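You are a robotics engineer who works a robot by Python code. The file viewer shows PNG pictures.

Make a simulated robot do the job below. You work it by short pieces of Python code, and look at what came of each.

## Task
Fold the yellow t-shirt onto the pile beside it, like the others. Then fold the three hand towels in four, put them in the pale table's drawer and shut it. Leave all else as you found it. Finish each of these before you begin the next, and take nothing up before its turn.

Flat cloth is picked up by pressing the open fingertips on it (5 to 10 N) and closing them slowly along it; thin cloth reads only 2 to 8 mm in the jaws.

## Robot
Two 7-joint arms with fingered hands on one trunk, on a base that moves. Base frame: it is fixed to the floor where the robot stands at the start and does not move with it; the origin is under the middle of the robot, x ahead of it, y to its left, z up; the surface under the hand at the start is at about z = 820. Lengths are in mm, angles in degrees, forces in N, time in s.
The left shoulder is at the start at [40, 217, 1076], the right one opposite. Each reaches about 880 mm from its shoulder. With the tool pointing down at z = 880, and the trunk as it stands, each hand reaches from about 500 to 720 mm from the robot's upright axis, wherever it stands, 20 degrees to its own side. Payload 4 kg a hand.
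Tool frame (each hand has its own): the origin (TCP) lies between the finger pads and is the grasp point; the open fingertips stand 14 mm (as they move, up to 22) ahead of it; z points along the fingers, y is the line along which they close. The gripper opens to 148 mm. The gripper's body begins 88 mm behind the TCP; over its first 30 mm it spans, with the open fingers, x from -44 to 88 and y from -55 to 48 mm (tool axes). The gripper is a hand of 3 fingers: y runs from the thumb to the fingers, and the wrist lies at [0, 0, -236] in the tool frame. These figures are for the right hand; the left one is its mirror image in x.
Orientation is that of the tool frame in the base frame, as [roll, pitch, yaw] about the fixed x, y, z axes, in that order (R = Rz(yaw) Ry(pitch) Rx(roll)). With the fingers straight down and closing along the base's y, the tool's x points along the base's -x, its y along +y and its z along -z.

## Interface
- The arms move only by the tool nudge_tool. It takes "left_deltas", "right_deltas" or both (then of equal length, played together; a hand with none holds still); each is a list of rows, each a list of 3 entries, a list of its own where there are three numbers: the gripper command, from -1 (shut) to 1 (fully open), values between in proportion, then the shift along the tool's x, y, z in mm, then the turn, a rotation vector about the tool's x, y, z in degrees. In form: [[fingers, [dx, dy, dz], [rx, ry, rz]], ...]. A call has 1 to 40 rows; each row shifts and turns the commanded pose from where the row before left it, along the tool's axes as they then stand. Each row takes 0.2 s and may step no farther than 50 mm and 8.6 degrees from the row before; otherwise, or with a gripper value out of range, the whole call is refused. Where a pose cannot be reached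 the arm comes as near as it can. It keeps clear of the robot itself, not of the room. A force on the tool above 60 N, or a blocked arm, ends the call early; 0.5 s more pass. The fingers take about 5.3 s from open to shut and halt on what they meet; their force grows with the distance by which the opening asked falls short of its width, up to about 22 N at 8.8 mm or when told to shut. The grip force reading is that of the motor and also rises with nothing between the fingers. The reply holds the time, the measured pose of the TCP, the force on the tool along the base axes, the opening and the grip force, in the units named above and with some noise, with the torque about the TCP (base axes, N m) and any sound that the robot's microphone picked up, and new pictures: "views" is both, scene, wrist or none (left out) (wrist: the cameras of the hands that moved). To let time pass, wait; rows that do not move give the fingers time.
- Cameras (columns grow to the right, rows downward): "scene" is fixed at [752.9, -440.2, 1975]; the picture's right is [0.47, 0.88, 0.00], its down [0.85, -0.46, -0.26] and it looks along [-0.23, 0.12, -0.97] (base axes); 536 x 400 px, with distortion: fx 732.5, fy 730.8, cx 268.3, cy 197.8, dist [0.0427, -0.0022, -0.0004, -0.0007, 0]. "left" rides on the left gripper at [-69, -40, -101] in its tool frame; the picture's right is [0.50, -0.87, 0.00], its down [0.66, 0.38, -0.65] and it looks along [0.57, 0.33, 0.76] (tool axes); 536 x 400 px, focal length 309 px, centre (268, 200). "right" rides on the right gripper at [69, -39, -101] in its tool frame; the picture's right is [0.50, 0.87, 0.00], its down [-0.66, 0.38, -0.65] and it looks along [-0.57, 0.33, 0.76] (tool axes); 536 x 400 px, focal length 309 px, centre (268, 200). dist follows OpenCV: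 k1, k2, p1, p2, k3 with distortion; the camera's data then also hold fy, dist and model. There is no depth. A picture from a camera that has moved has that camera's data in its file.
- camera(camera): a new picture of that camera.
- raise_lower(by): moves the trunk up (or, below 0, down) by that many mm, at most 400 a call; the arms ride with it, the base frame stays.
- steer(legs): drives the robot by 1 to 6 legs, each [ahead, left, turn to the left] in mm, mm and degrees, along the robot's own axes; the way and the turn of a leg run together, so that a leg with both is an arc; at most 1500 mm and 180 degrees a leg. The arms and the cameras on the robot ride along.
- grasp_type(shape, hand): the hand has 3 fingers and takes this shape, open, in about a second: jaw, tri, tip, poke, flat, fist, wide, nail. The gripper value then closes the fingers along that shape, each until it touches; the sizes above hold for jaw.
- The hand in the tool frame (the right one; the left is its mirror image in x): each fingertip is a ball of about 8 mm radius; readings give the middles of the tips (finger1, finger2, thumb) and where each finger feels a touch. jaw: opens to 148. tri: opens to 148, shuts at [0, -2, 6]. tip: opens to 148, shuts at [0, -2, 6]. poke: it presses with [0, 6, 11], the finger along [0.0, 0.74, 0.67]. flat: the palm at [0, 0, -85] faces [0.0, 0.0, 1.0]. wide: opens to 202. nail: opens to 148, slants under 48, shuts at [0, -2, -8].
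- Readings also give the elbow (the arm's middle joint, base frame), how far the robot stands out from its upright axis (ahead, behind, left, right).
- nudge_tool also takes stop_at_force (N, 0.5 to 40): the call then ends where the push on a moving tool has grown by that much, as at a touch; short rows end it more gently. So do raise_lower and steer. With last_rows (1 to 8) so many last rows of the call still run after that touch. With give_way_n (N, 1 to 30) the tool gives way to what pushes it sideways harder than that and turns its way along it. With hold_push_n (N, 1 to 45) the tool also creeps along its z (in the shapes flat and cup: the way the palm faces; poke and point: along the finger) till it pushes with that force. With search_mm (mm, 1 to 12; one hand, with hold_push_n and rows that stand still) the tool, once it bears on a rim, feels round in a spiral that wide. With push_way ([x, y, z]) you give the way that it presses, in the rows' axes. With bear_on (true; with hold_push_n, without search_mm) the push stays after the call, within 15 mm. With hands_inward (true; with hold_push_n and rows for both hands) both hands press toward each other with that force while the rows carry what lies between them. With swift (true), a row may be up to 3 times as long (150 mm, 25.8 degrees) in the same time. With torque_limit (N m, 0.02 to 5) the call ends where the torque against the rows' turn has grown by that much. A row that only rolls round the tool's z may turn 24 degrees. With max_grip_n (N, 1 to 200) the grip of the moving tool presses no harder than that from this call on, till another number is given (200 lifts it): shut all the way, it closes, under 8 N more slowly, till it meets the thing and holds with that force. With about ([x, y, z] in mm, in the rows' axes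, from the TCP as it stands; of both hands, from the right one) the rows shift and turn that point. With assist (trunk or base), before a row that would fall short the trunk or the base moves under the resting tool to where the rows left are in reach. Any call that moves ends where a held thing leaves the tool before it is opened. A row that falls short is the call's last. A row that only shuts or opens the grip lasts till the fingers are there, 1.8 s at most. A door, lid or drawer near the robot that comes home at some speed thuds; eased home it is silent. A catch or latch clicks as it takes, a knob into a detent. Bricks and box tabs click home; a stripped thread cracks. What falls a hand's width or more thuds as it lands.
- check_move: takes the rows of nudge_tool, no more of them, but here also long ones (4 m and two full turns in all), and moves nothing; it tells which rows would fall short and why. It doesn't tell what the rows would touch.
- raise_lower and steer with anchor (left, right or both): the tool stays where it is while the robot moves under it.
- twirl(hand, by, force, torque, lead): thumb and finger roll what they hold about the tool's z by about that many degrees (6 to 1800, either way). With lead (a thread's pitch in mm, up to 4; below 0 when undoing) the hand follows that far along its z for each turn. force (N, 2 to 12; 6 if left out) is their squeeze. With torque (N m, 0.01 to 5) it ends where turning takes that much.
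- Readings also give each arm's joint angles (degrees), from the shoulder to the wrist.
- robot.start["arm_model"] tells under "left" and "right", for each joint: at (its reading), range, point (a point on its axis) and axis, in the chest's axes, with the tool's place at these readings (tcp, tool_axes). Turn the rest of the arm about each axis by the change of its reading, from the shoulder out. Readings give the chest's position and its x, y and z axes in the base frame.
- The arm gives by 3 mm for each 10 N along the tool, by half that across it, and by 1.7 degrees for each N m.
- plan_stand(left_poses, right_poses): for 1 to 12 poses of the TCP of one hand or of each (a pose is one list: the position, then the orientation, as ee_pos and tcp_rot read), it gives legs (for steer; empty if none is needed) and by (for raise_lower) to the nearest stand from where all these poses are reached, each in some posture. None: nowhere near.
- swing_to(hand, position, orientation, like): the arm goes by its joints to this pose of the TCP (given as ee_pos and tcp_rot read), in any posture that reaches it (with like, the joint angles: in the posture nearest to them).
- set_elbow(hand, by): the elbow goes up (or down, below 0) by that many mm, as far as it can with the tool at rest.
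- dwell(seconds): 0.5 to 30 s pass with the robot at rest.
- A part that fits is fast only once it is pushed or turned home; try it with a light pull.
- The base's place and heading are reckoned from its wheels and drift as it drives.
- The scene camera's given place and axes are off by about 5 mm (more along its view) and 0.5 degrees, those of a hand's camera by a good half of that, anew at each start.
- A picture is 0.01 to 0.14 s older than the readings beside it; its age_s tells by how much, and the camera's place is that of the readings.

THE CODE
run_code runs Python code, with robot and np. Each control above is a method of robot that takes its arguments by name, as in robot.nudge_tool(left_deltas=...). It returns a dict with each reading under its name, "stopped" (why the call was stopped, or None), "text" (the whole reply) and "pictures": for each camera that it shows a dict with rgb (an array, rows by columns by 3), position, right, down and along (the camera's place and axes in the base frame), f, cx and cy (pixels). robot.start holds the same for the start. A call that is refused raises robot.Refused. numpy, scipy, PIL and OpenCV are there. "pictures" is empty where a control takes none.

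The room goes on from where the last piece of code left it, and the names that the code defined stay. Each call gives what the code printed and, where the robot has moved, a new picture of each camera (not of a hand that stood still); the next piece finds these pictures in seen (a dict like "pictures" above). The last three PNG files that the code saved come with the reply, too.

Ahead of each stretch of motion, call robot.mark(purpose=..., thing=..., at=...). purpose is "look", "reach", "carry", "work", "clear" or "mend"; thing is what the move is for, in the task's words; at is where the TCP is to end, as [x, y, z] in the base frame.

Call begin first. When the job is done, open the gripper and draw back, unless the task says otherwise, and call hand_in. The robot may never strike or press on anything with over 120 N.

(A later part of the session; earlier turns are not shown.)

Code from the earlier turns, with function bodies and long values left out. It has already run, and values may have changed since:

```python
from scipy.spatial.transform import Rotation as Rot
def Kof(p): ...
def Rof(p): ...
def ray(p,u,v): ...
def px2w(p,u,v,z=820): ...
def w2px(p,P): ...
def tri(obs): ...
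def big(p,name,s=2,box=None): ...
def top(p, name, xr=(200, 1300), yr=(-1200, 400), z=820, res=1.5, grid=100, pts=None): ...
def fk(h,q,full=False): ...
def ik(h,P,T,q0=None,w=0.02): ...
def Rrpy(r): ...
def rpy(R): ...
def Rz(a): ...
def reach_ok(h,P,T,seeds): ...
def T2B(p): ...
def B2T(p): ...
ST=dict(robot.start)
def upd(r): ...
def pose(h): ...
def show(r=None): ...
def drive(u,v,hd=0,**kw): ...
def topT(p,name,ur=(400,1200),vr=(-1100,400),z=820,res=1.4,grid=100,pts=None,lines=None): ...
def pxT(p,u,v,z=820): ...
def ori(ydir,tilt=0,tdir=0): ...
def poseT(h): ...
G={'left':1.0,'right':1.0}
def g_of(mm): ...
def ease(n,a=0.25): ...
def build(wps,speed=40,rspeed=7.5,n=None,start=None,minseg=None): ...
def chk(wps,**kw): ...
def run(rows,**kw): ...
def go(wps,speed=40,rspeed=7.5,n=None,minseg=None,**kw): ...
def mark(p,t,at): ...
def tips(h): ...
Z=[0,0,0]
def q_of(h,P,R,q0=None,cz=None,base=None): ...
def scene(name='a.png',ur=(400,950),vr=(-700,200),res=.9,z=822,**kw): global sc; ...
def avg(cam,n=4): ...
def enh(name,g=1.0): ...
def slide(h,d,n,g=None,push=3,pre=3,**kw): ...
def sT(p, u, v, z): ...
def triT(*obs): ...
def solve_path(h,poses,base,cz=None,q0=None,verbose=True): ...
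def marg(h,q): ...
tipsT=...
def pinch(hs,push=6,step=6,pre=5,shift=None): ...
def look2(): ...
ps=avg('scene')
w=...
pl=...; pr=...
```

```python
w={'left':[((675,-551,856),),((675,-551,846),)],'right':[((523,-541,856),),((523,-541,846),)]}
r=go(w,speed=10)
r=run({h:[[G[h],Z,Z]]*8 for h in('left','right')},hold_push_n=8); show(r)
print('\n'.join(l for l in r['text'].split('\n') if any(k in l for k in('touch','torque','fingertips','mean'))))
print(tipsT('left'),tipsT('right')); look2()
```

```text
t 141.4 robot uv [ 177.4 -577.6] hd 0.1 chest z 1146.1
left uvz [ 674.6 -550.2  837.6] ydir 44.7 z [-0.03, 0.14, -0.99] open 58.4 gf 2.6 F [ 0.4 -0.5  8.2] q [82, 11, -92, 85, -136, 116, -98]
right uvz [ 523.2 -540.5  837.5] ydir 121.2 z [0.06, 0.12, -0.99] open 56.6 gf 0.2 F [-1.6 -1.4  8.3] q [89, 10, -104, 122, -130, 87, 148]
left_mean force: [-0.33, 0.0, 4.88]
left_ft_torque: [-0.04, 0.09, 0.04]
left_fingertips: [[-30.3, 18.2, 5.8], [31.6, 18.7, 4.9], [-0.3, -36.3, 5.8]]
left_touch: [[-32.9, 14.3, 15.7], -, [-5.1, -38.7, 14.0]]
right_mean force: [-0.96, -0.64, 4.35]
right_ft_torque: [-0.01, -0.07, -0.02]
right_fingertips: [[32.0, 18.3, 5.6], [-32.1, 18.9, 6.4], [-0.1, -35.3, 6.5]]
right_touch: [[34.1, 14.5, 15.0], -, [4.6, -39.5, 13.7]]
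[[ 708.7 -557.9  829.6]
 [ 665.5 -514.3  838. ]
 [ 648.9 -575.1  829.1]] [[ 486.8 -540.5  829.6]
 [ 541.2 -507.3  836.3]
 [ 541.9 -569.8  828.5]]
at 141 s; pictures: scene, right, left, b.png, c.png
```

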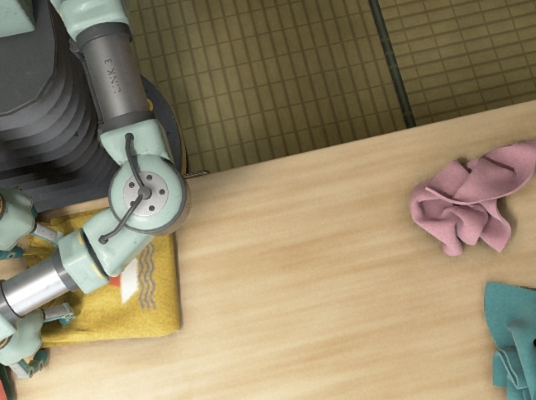

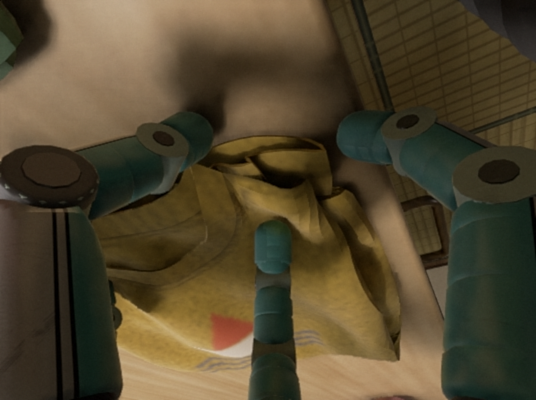

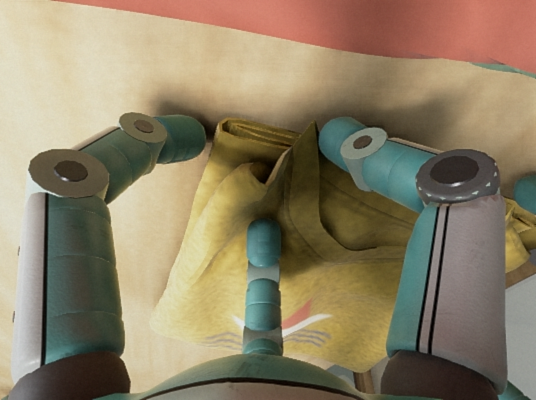

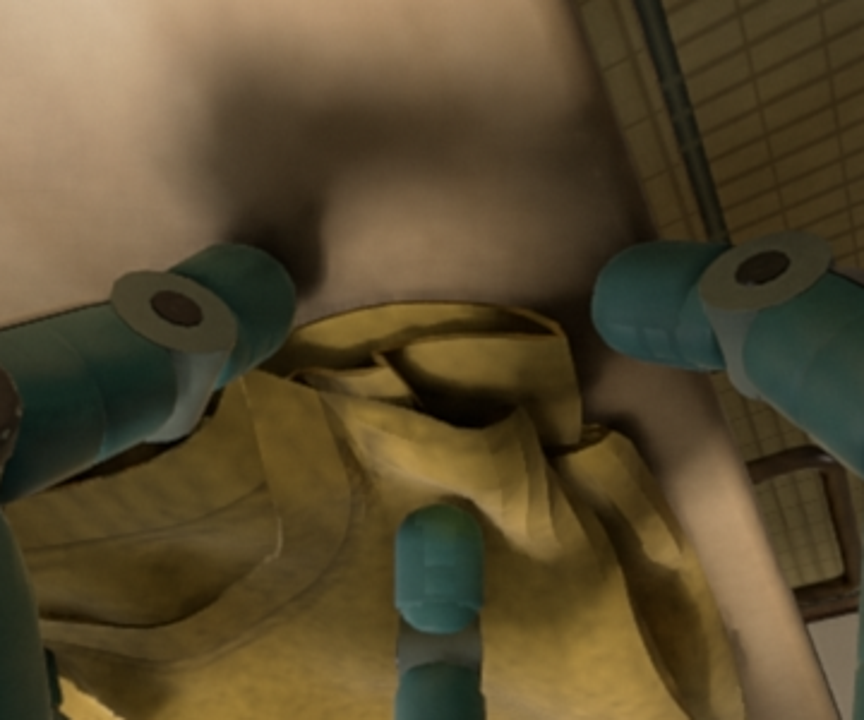

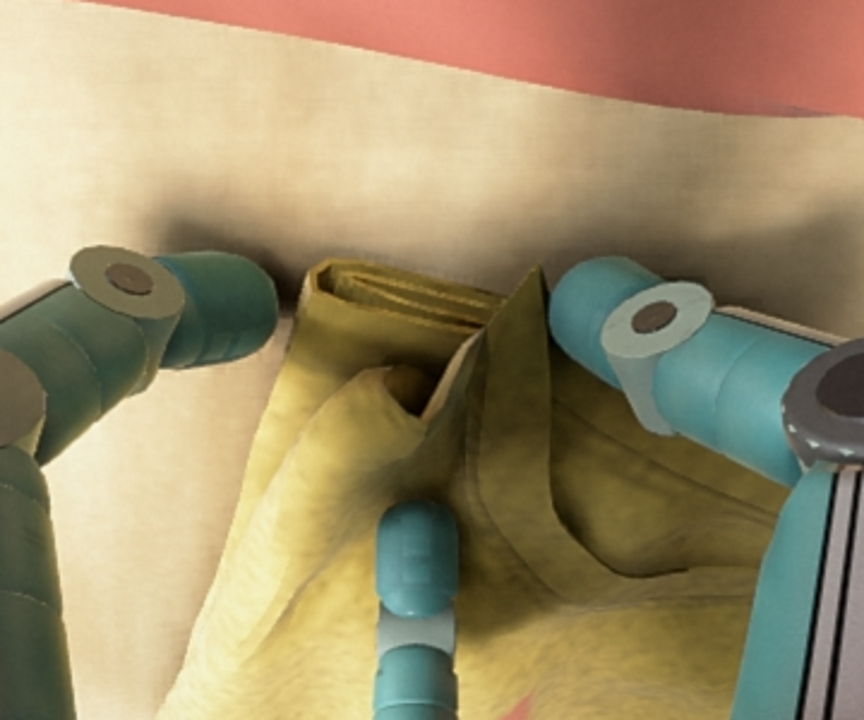

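```python
def scoop(cfg,push=8,o_end=14,comp=0.5,tmax=17,n=10):
    """cfg: hand->(ydir, tilt0, inner azimuth)"""
    rows={}
    for h,(yd,t0,az) in cfg.items():
        P,R=poseT(h); o0=(G[h]+1)*74; r0=o0/2.0+9.5; R=ori(yd,t0,az); rr=[[G[h],Z,Z]]
        e=np.array([np.cos(np.radians(az)),np.sin(np.radians(az)),0]); rp=r0
        for o in np.linspace(o0,o_end,n+1)[1:]:
            r1=o/2.0+9.5 if o>24 else o/2+9.5
            t=min(tmax,np.degrees(np.arcsin(min(.9,r0*np.sin(np.radians(t0))/r1))))
            R1=ori(yd,t,az)
            rr.append([g_of(o),(R.T@(e*(rp-r1)*comp)).tolist(),np.degrees(Rot.from_matrix(R.T@R1).as_rotvec()).tolist()]); R=R1; rp=r1
        rows[h]=rr+[[-1,Z,Z]]*3
    return run(rows,hold_push_n=push)
mark('work','yellow t-shirt',(672,-540,836))
r=scoop({'left':(45,8,105),'right':(121,8,61)}); show(r)
print('\n'.join(l for l in r['text'].split('\n') if any(k in l for k in('touch','torque','fingertips','mean'))))
look2()
```

```text
t 144.8 robot uv [ 177.4 -577.6] hd 0.1 chest z 1146.1
left uvz [ 671.5 -540.8  835.2] ydir 43.9 z [-0.08, 0.28, -0.96] open 22.3 gf 22.0 F [-0.5 -2.5  7.8] q [85, 6, -98, 80, -135, 120, -102]
right uvz [ 529.  -531.4  833.2] ydir 122.1 z [0.14, 0.25, -0.96] open 20.2 gf 21.7 F [ 0.1 -2.7  8.6] q [86, 13, -104, 126, -141, 84, 153]
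left_mean force: [-0.78, -2.24, 7.8]
left_ft_torque: [0.08, -0.12, -0.02]
left_fingertips: [[-8.7, 4.7, 2.2], [9.8, 5.8, 1.6], [0.3, -13.3, 2.9]]
right_mean force: [-0.65, -2.5, 8.47]
right_ft_torque: [0.02, -0.16, -0.01]
right_fingertips: [[9.0, 5.0, 0.5], [-7.9, 4.4, 1.6], [0.1, -10.3, 2.2]]
right_touch: [-, -, [5.1, -9.5, 11.1]]
at 146 s; pictures: scene, right, left, b.png, c.png
```

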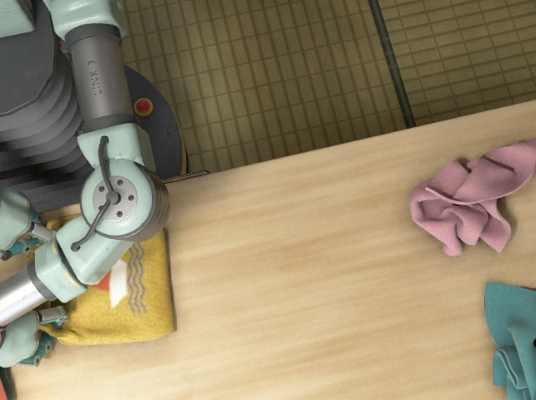

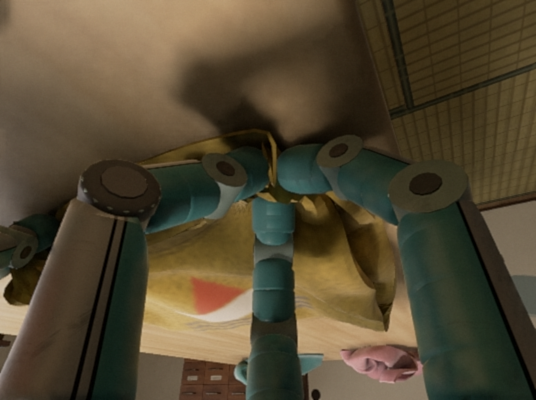

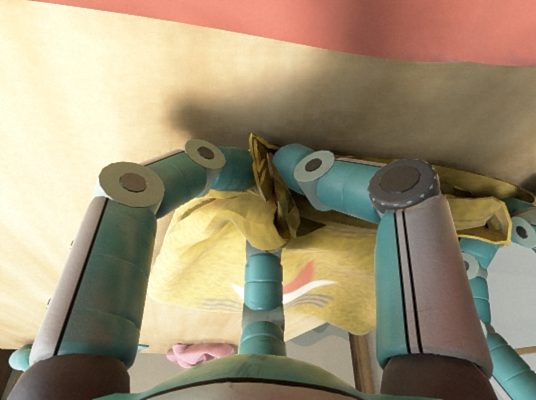

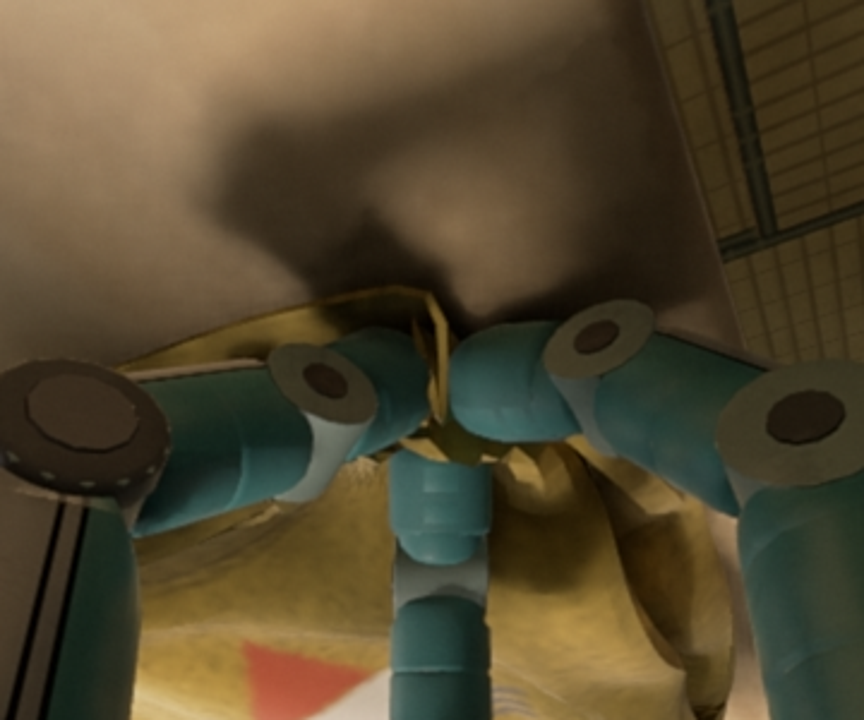

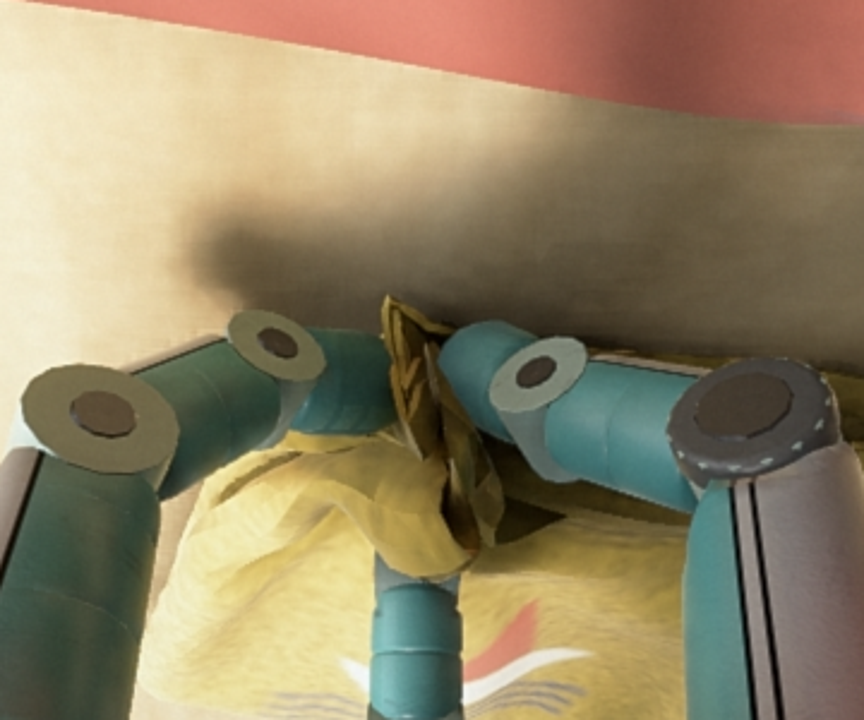

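```python
mark('carry','yellow t-shirt',(672,-400,1075))
w={'left':[((672,-539,855),),((674,-525,905),)],'right':[((529,-529,855),),((531,-514,905),)]}
if chk(w,speed=14):
    r=go(w,speed=14); show(r); look2()
```

```text
7 rows: every row is in reach
t 148.2 robot uv [ 177.4 -577.6] hd 0.1 chest z 1146.1
left uvz [ 673.3 -523.4  901.2] ydir 43.9 z [-0.08, 0.28, -0.96] open 18.6 gf 10.0 F [-0.1  0.2 -0.6] q [93, 9, -98, 84, -130, 124, -104]
right uvz [ 531.6 -512.9  902.1] ydir 122.1 z [0.14, 0.25, -0.96] open 16.1 gf 9.8 F [-0.7 -0.9 -1.4] q [93, 11, -96, 126, -131, 88, 150]
at 148 s; pictures: scene, right, left, b.png, c.png
```

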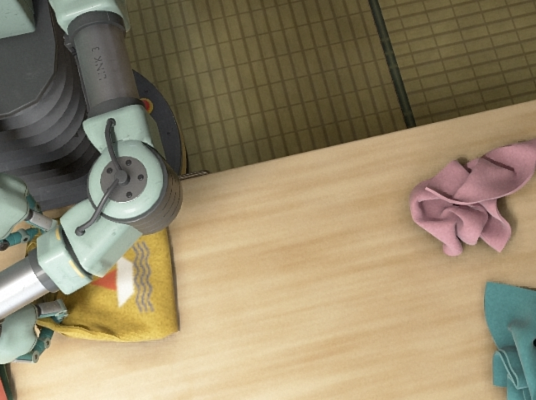

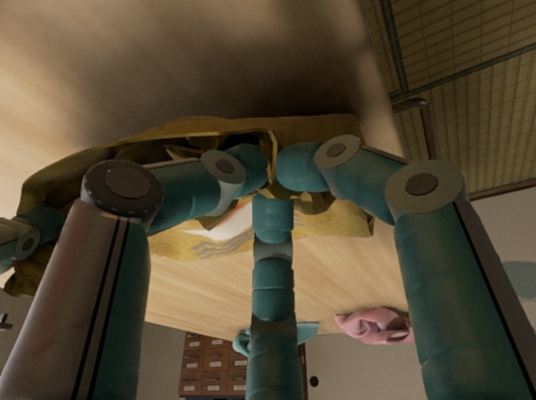

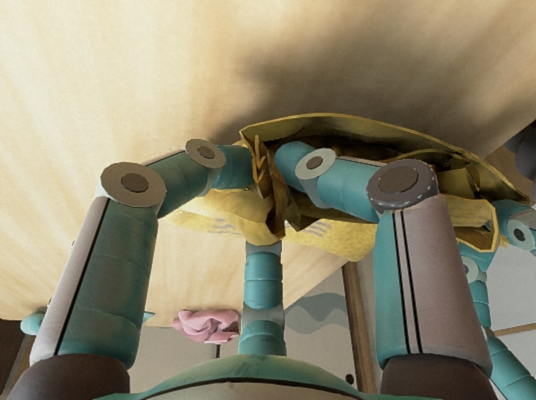

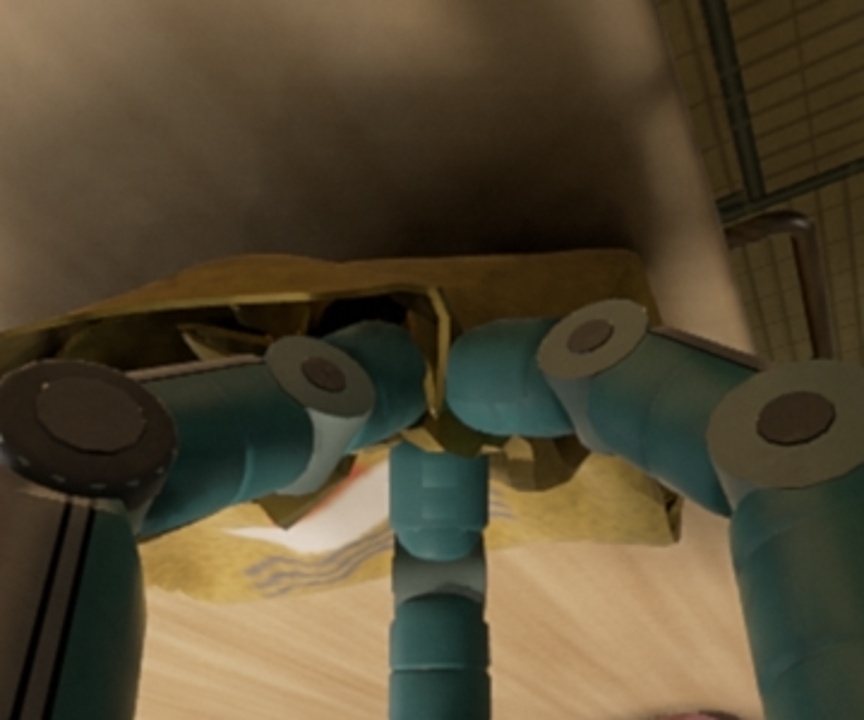

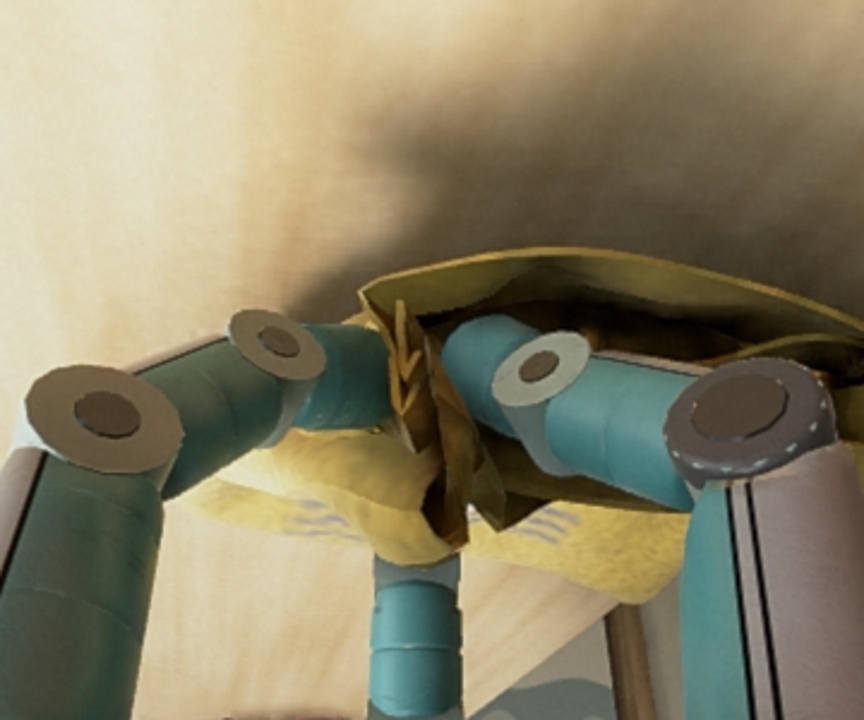

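```python
def pair(M,rot,tl,tr,half=np.array([71.,-5.3,0]),yl=44,yr=122):
    d=Rz(rot)@half; M=np.array(M,float)
    return (M+d,ori(yl+rot,*tl)),(M-d,ori(yr+rot,*tr))
W=[pair((608,-470,1000),0,(15,115),(15,50)),pair((612,-425,1075),12,(12,145),(12,45)),pair((602,-510,1112),55,(9,205),(9,75)),pair((580,-690,1108),101,(8,260),(8,105))]
w={'left':[a for a,b in W],'right':[b for a,b in W]}
print(chk(w,speed=26,rspeed=5))
W2=W+[pair((578,-716,1060),101,(8,260),(8,105)),pair((700,-708,1000),101,(8,260),(8,105)),pair((770,-705,880),101,(10,240),(10,125))]
print(chk({'left':[a for a,b in W2],'right':[b for a,b in W2]},speed=45,rspeed=8))
```

```text
32 rows: every row is in reach
True
32 rows: every row is in reach
True
at 148 s; pictures: scene
```

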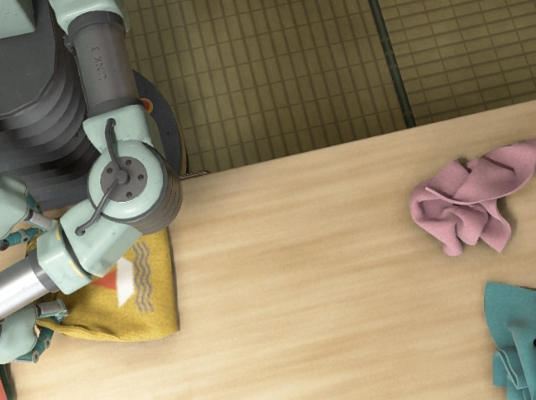

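```python
mark('carry','yellow t-shirt',(770,-705,880))
r=go(w,speed=26,rspeed=5); show(r); print(B2T(ST['left_elbow']),B2T(ST['right_elbow']))
pr=avg('right',2); pl=avg('left',2); big(pr,'a.png',2); big(pl,'b.png',2)
```

```text
t 156.1 robot uv [ 177.4 -577.6] hd 0.1 chest z 1145.3
left uvz [ 570.8 -619.4 1106.9] ydir 145.1 z [-0.02, -0.13, -0.99] open 14.7 gf 9.3 F [ 0.   0.  -0.8] q [98, 7, -62, 100, -130, 141, 9]
right uvz [ 586.9 -761.9 1107.3] ydir -137.3 z [-0.04, 0.14, -0.99] open 15.9 gf 9.6 F [-0.7 -0.2 -0.4] q [121, 45, -95, 110, -95, 112, -13]
[ 577.6 -341.6 1211. ] [  456.8 -1031.9  1289. ]
at 156 s; pictures: scene, right, left, a.png, b.png
```

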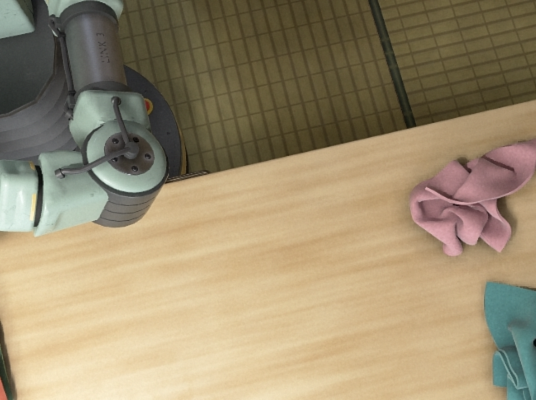

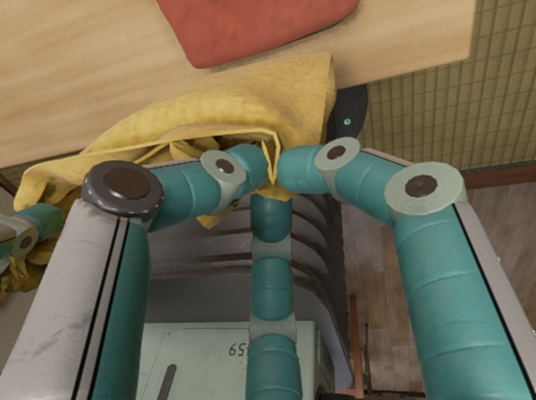

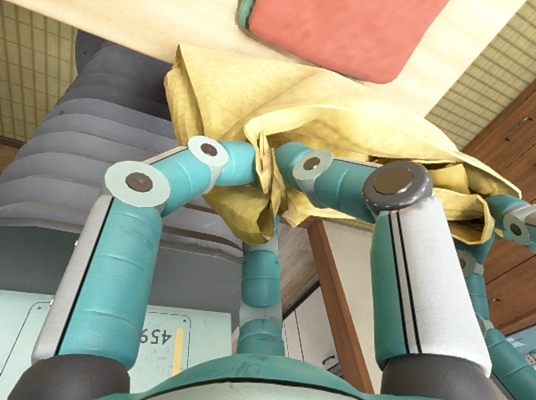

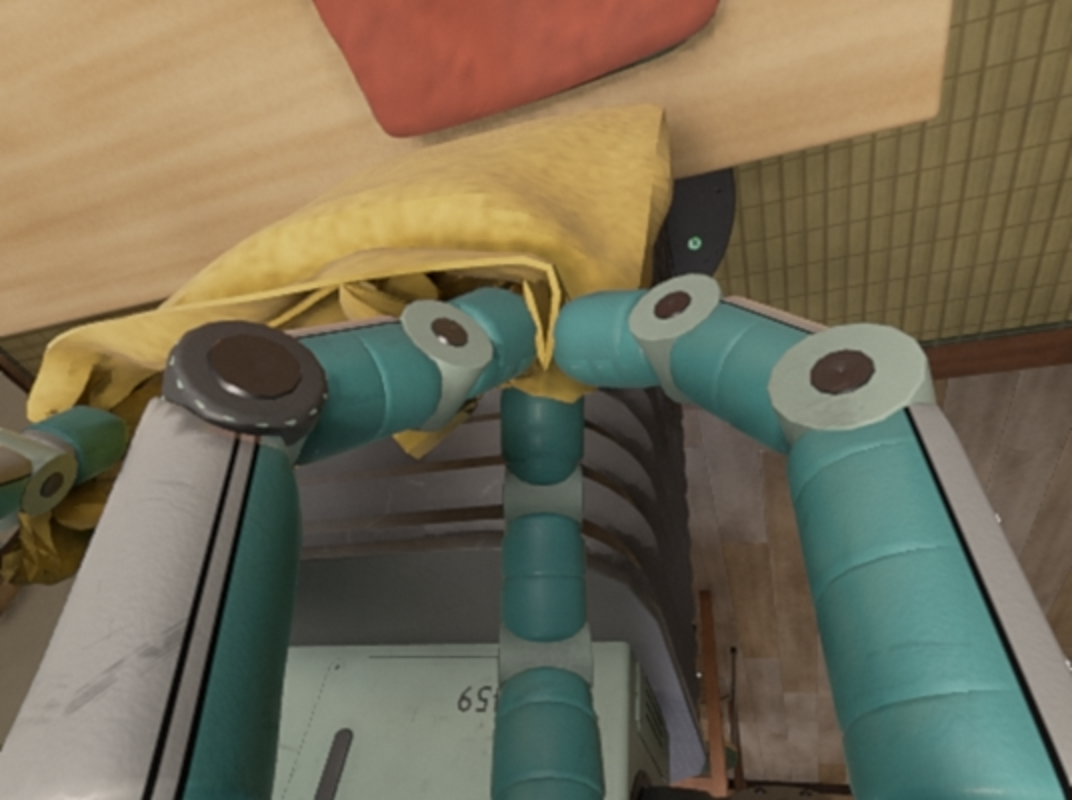

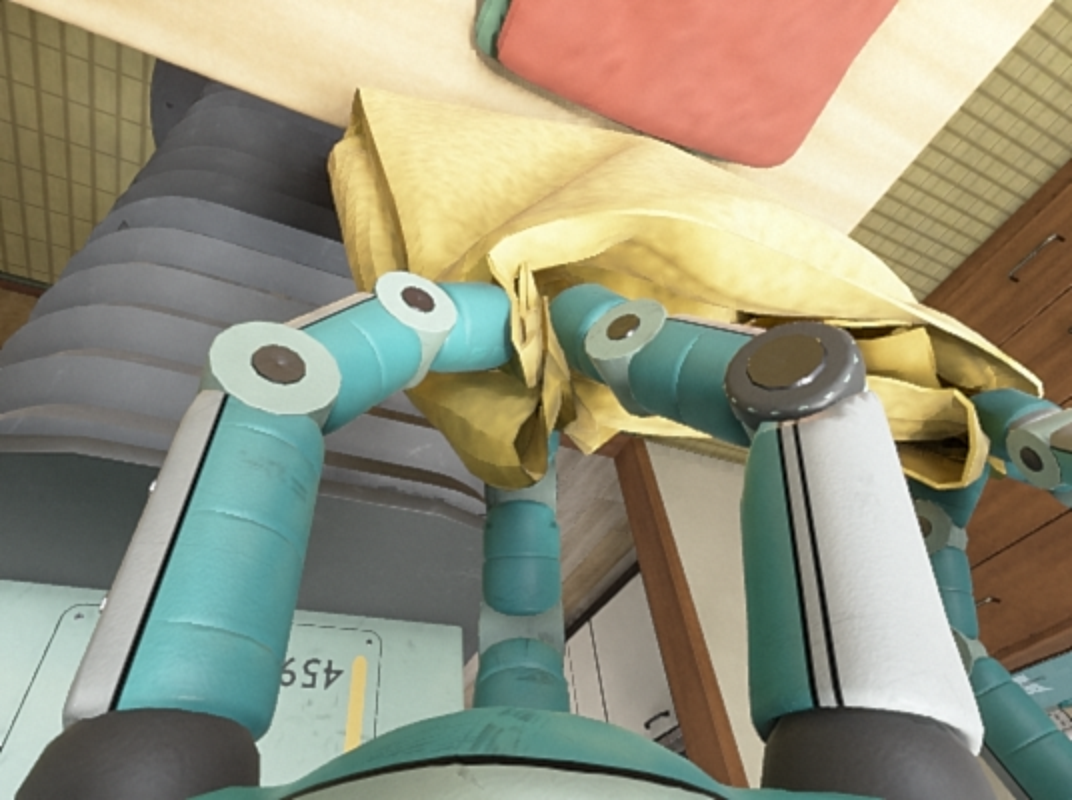

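```python
for z in (880,895,910):
    print(z,'L',pxT(pl,179,44,z),'R',pxT(pr,331,52.5,z))
print('red near-left',triT((pr,196,67),(pl,249,28)),'red near-right',triT((pr,357,11),(pl,390,82)))
print('z850: NL',pxT(pr,196,67,848),pxT(pl,249,28,848),'NR',pxT(pr,357,11,848),pxT(pl,390,82,848))
print('table corner',pxT(pr,470,58,821))
topT(pr,'a.png',ur=(450,750),vr=(-950,-550),res=.45,z=848,grid=50)
topT(pl,'b.png',ur=(450,750),vr=(-950,-550),res=.45,z=848,grid=50)
```

```text
880 L [ 528.5 -572.4  880. ] R [ 551.2 -788.7  880. ]
895 L [ 534.  -572.5  895. ] R [ 556.5 -789.2  895. ]
910 L [ 539.4 -572.6  910. ] R [ 561.9 -789.7  910. ]
red near-left (array([ 561.8, -634. ,  847.4]), np.float64(1.7)) red near-right (array([ 572.4, -818.1,  847.3]), np.float64(0.6))
z850: NL [ 563.6 -634.3  848. ] [ 560.2 -634.1  848. ] NR [ 572.  -818.1  848. ] [ 573.1 -817.5  848. ]
table corner [ 485.1 -933.6  821. ]
at 156 s; pictures: a.png, b.png
```

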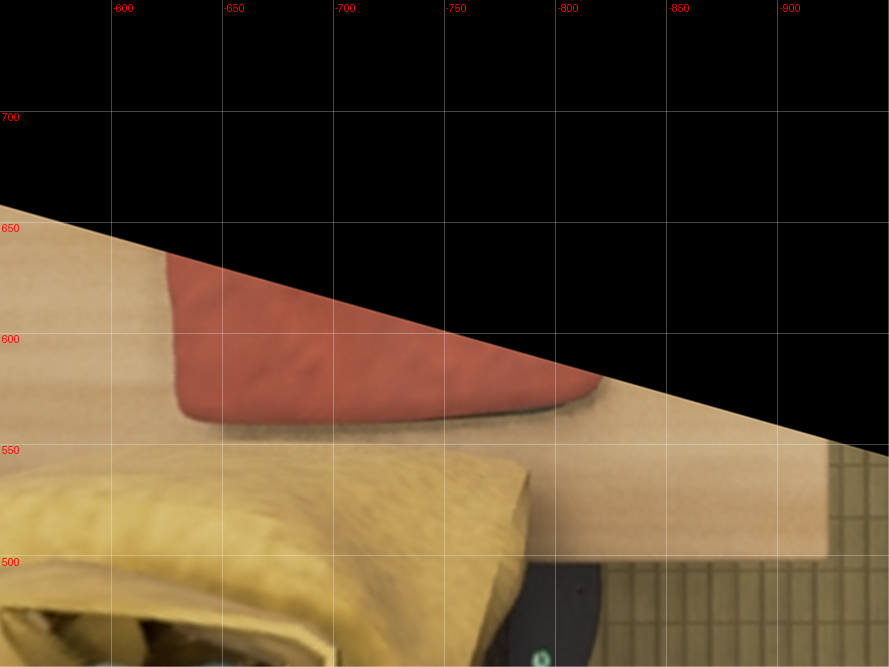

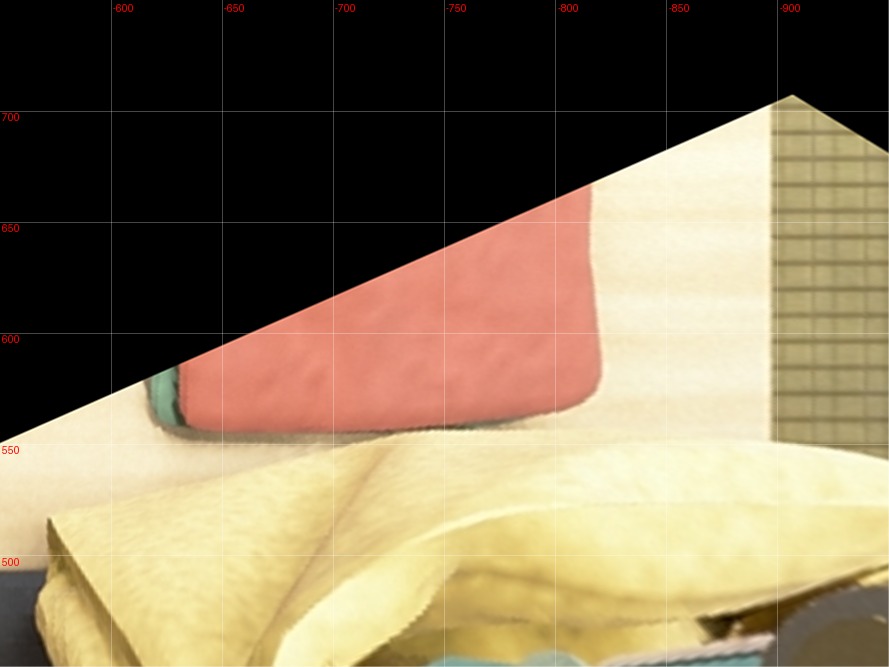

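```python
W=[pair((602,-733,1085),99,(8,260),(8,105)),pair((622,-731,1052),99,(8,260),(8,105)),pair((690,-723,1005),99,(9,250),(9,115))]
w={'left':[a for a,b in W],'right':[b for a,b in W]}
if chk(w,speed=14):
    r=go(w,speed=14); show(r)
    pr=avg('right',2); pl=avg('left',2); big(pr,'a.png',2); big(pl,'b.png',2)
```

```text
16 rows: every row is in reach
t 159.9 robot uv [ 177.4 -577.6] hd 0.1 chest z 1145.3
left uvz [ 685.  -652.5 1005.8] ydir 143.4 z [-0.05, -0.15, -0.99] open 14.7 gf 10.3 F [-0.3  0.  -0.2] q [91, 3, -72, 76, -132, 125, -6]
right uvz [ 696.2 -793.5 1004.7] ydir -139.2 z [-0.05, 0.15, -0.99] open 15.9 gf 10.2 F [-0.5 -0.   0.2] q [108, 42, -101, 91, -102, 104, -26]
at 160 s; pictures: scene, right, left, a.png, b.png
```

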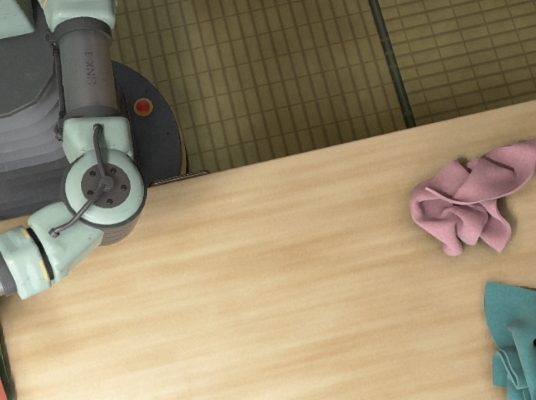

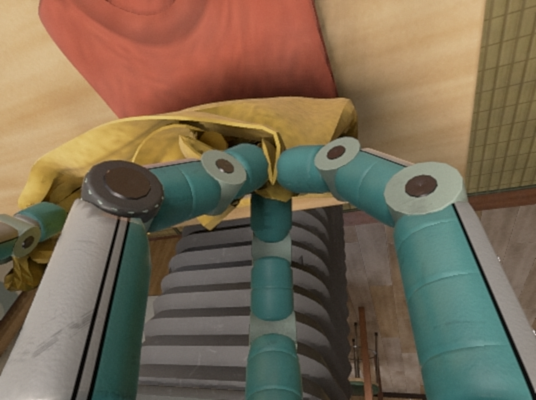

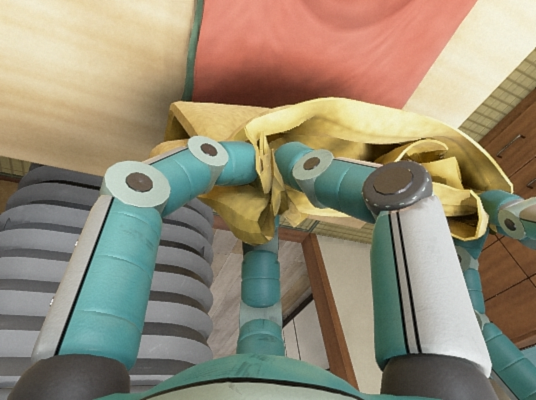

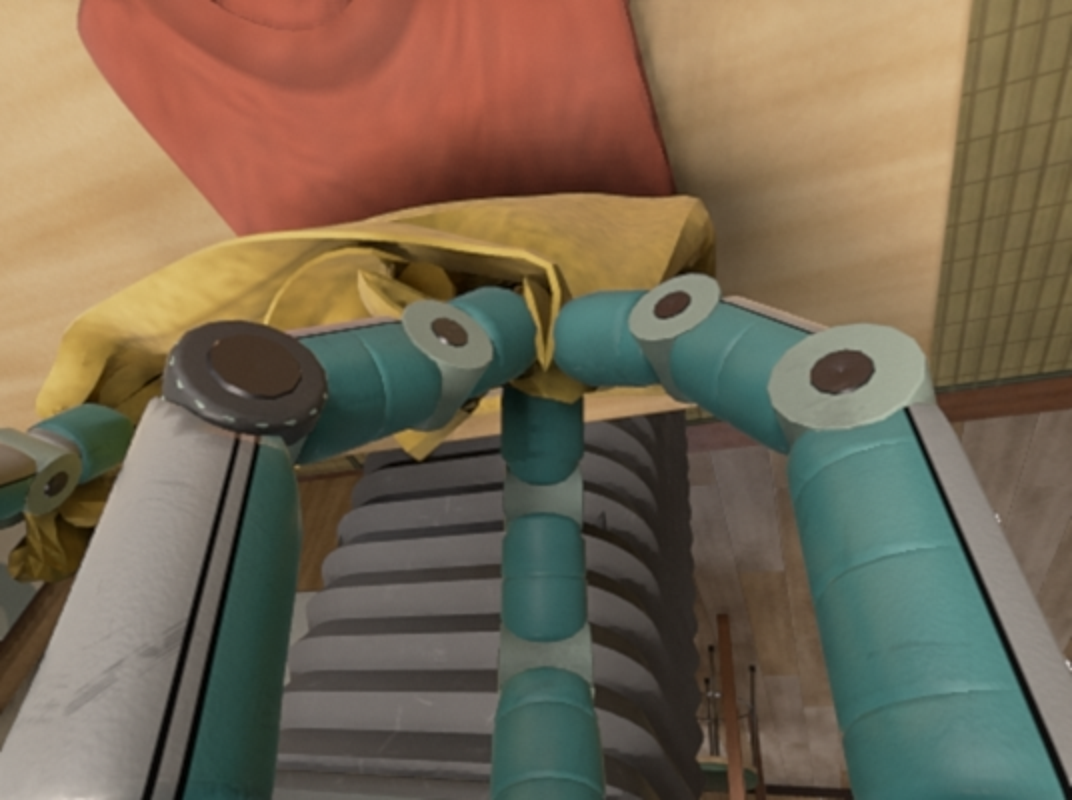

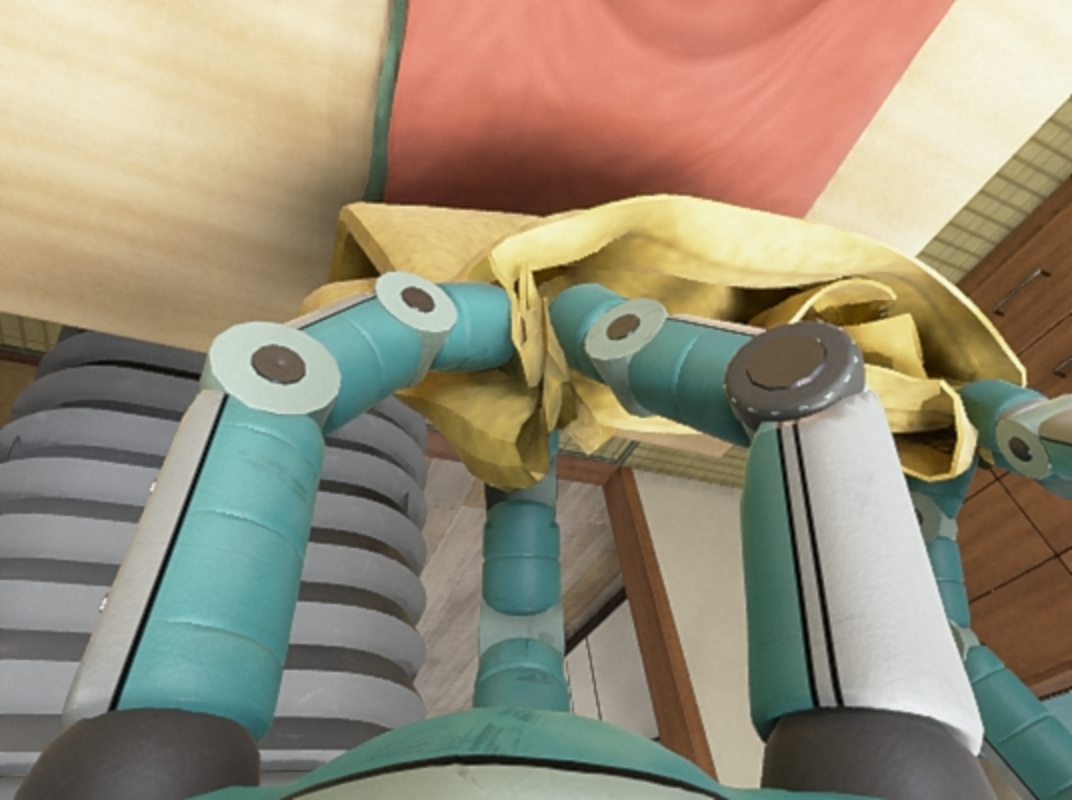

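```python
for z in (850,860):
    print(z,'L',pxT(pl,174,102,z),'R',pxT(pr,348,99,z))
topT(pr,'a.png',ur=(480,850),vr=(-950,-550),res=.45,z=850,grid=50)
topT(pl,'b.png',ur=(480,850),vr=(-950,-550),res=.45,z=850,grid=50)
```

```text
850 L [ 619.5 -614.2  850. ] R [ 639.8 -827.4  850. ]
860 L [ 625.2 -614.   860. ] R [ 645.4 -827.7  860. ]
at 160 s; pictures: a.png, b.png
```

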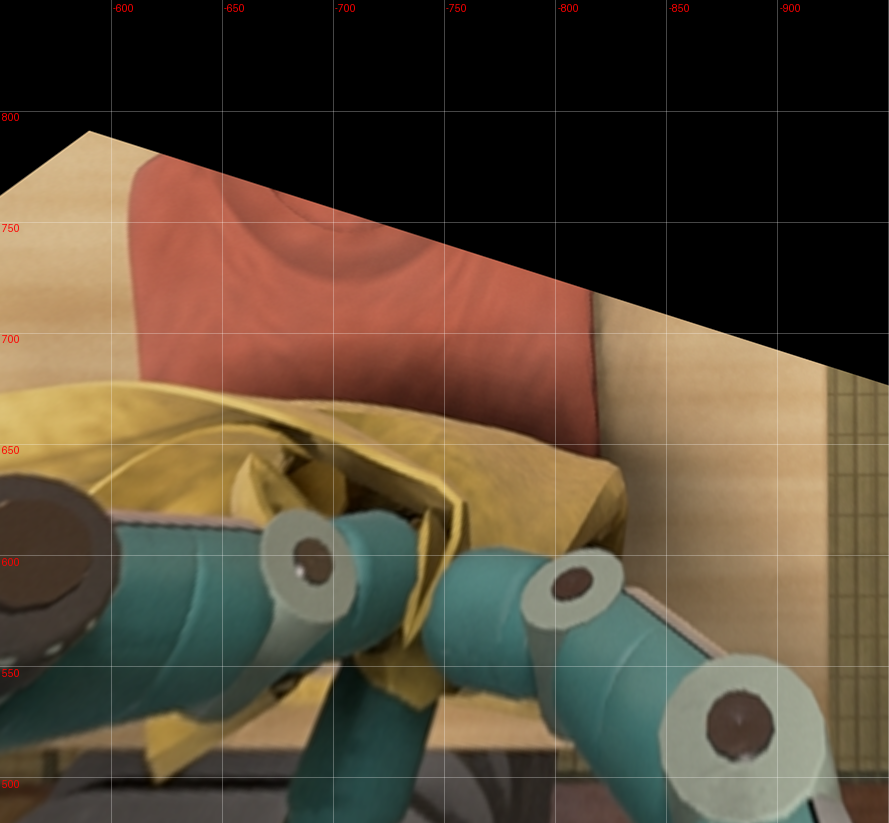

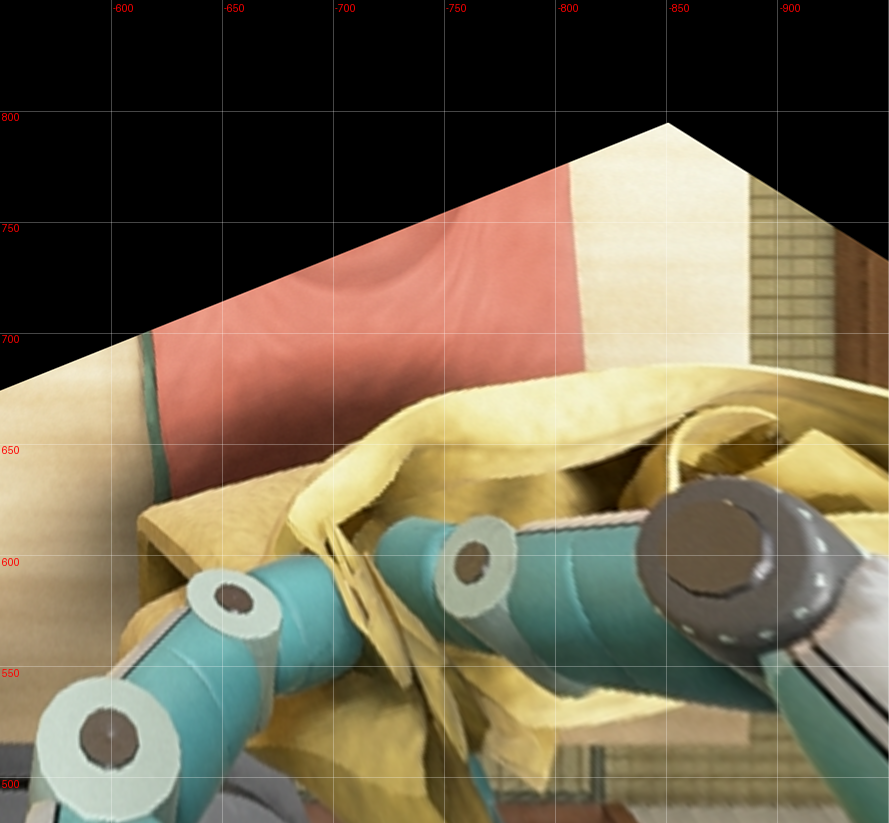

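```python
W=[pair((742,-718,945),99,(9,245),(9,120)),pair((768,-713,878),98,(10,235),(10,130))]
w={'left':[a for a,b in W],'right':[b for a,b in W]}
if chk(w,speed=14):
    r=go(w,speed=14); show(r)
    pr=avg('right',2); pl=avg('left',2); big(pr,'a.png',2); big(pl,'b.png',2)
```

```text
14 rows: every row is in reach
t 163.6 robot uv [ 177.3 -577.5] hd 0.1 chest z 1146.0
left uvz [ 762.5 -642.9  881.4] ydir 141.8 z [-0.1, -0.14, -0.98] open 15.0 gf 21.6 F [-2.1  0.6  7.9] q [82, -5, -76, 45, -134, 113, -26]
right uvz [ 771.2 -784.6  879. ] ydir -140.1 z [-0.11, 0.13, -0.98] open 14.3 gf 17.7 F [-2.1 -0.4  3.6] q [93, 29, -104, 65, -102, 97, -36]
at 164 s; pictures: scene, right, left, a.png, b.png
```

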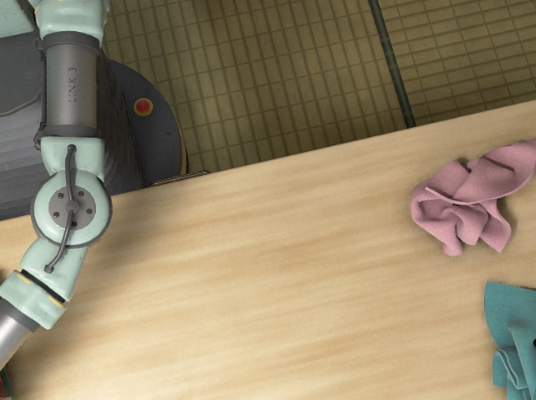

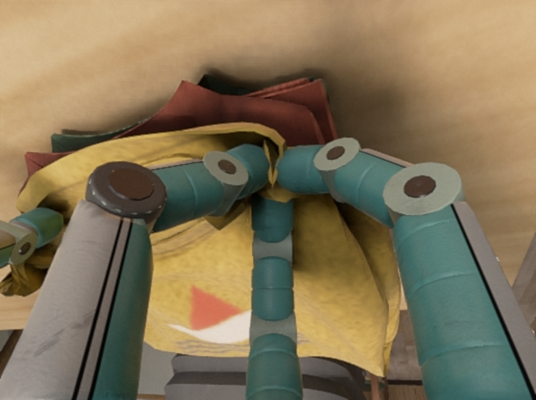

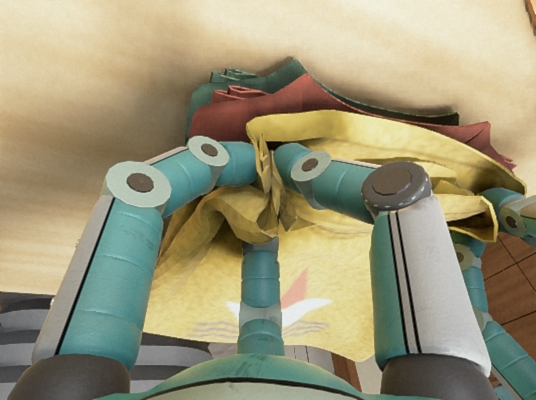

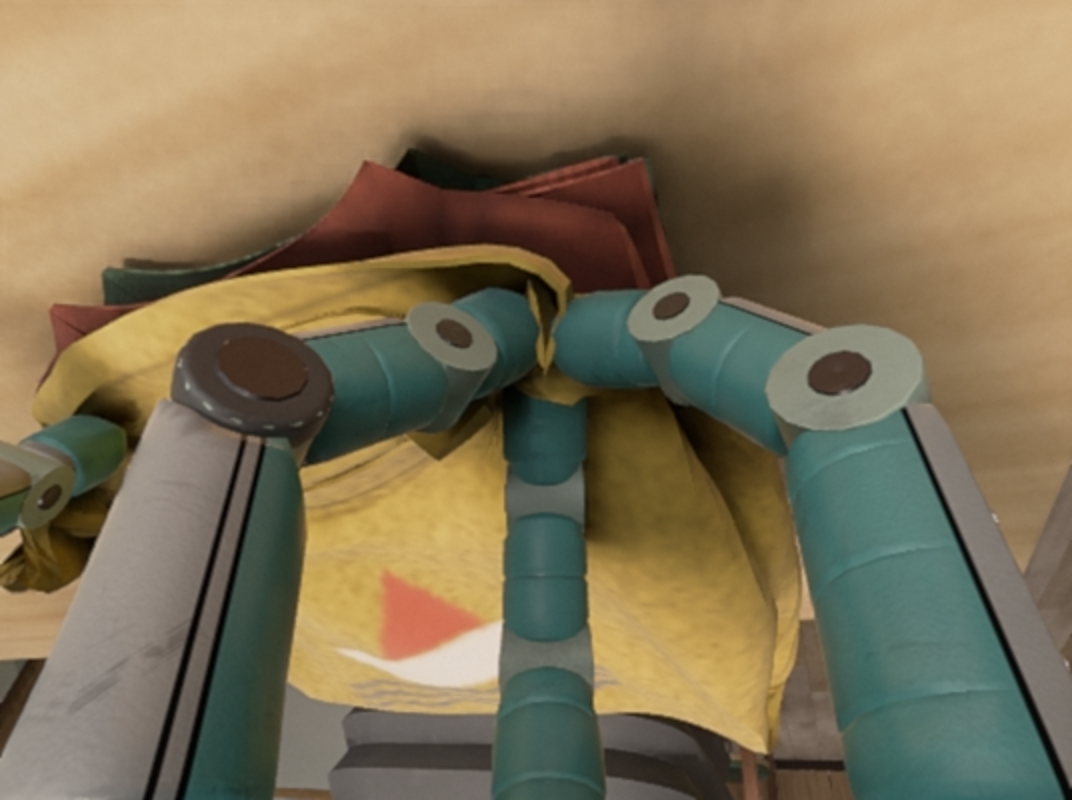

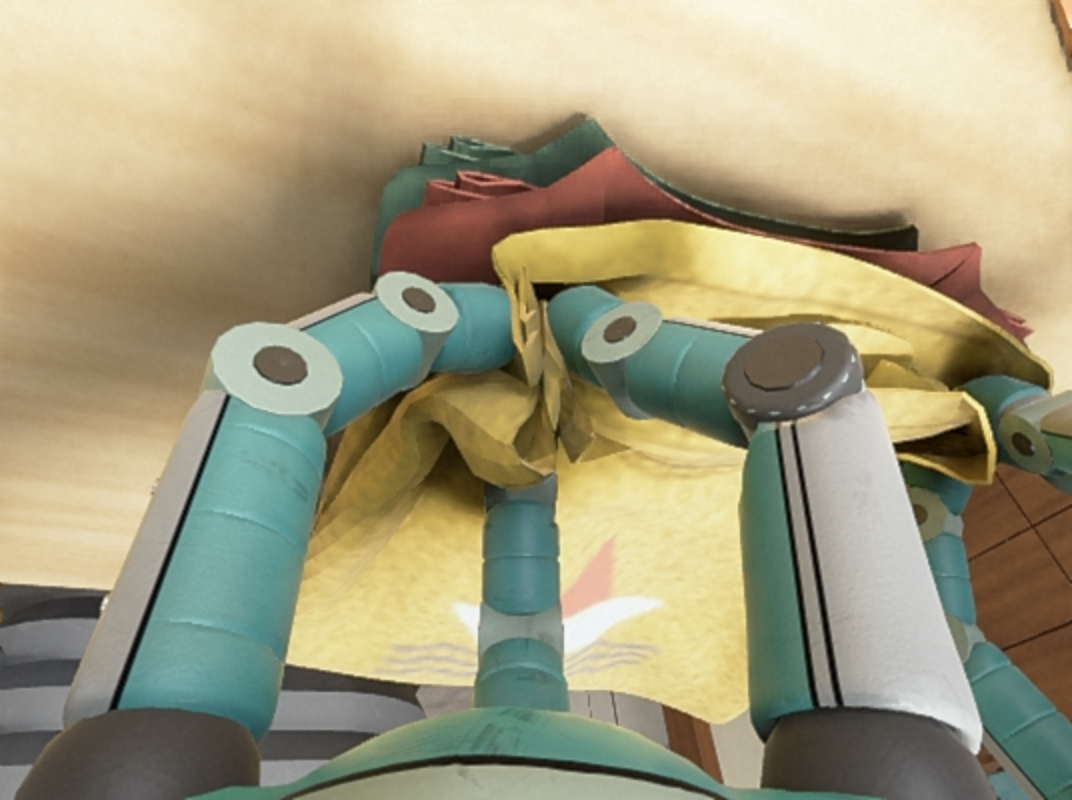

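```python
mark('clear','yellow t-shirt',(760,-560,1000))
w={'left':[((763,-643,888),None,-1),((781,-634,892),ori(143,4,235),g_of(56)),((788,-631,925),),((750,-590,1010),ori(150))],
   'right':[((771,-785,887),None,-1),((790,-791,892),ori(221,4,130),g_of(56)),((797,-793,925),),((770,-830,1010),ori(212))]}
if chk(w,speed=28,minseg=[1,7,1,1]):
    r=go(w,speed=28,minseg=[1,7,1,1]); show(r)
    pr=avg('right',3); pl=avg('left',3); big(pr,'a.png',2); big(pl,'b.png',2)
    topT(pl,'c.png',ur=(480,880),vr=(-950,-550),res=.45,z=872,grid=50)
```

```text
16 rows: every row is in reach
t 167.5 robot uv [ 177.4 -577.6] hd 0.1 chest z 1146.5
left uvz [ 750.4 -589.5 1006.8] ydir 150.0 z [-0.0, -0.0, -1.0] open 56.6 gf 0.1 F [ 0.2 -0.3 -0.2] q [95, 4, -79, 63, -136, 128, -16]
right uvz [ 772.  -829.3 1009.1] ydir -148.0 z [-0.01, -0.0, -1.0] open 55.9 gf 0.1 F [ 0.1  0.2 -0.4] q [110, 32, -109, 71, -106, 108, -31]
at 167 s; pictures: scene, right, left, a.png, b.png, c.png
```

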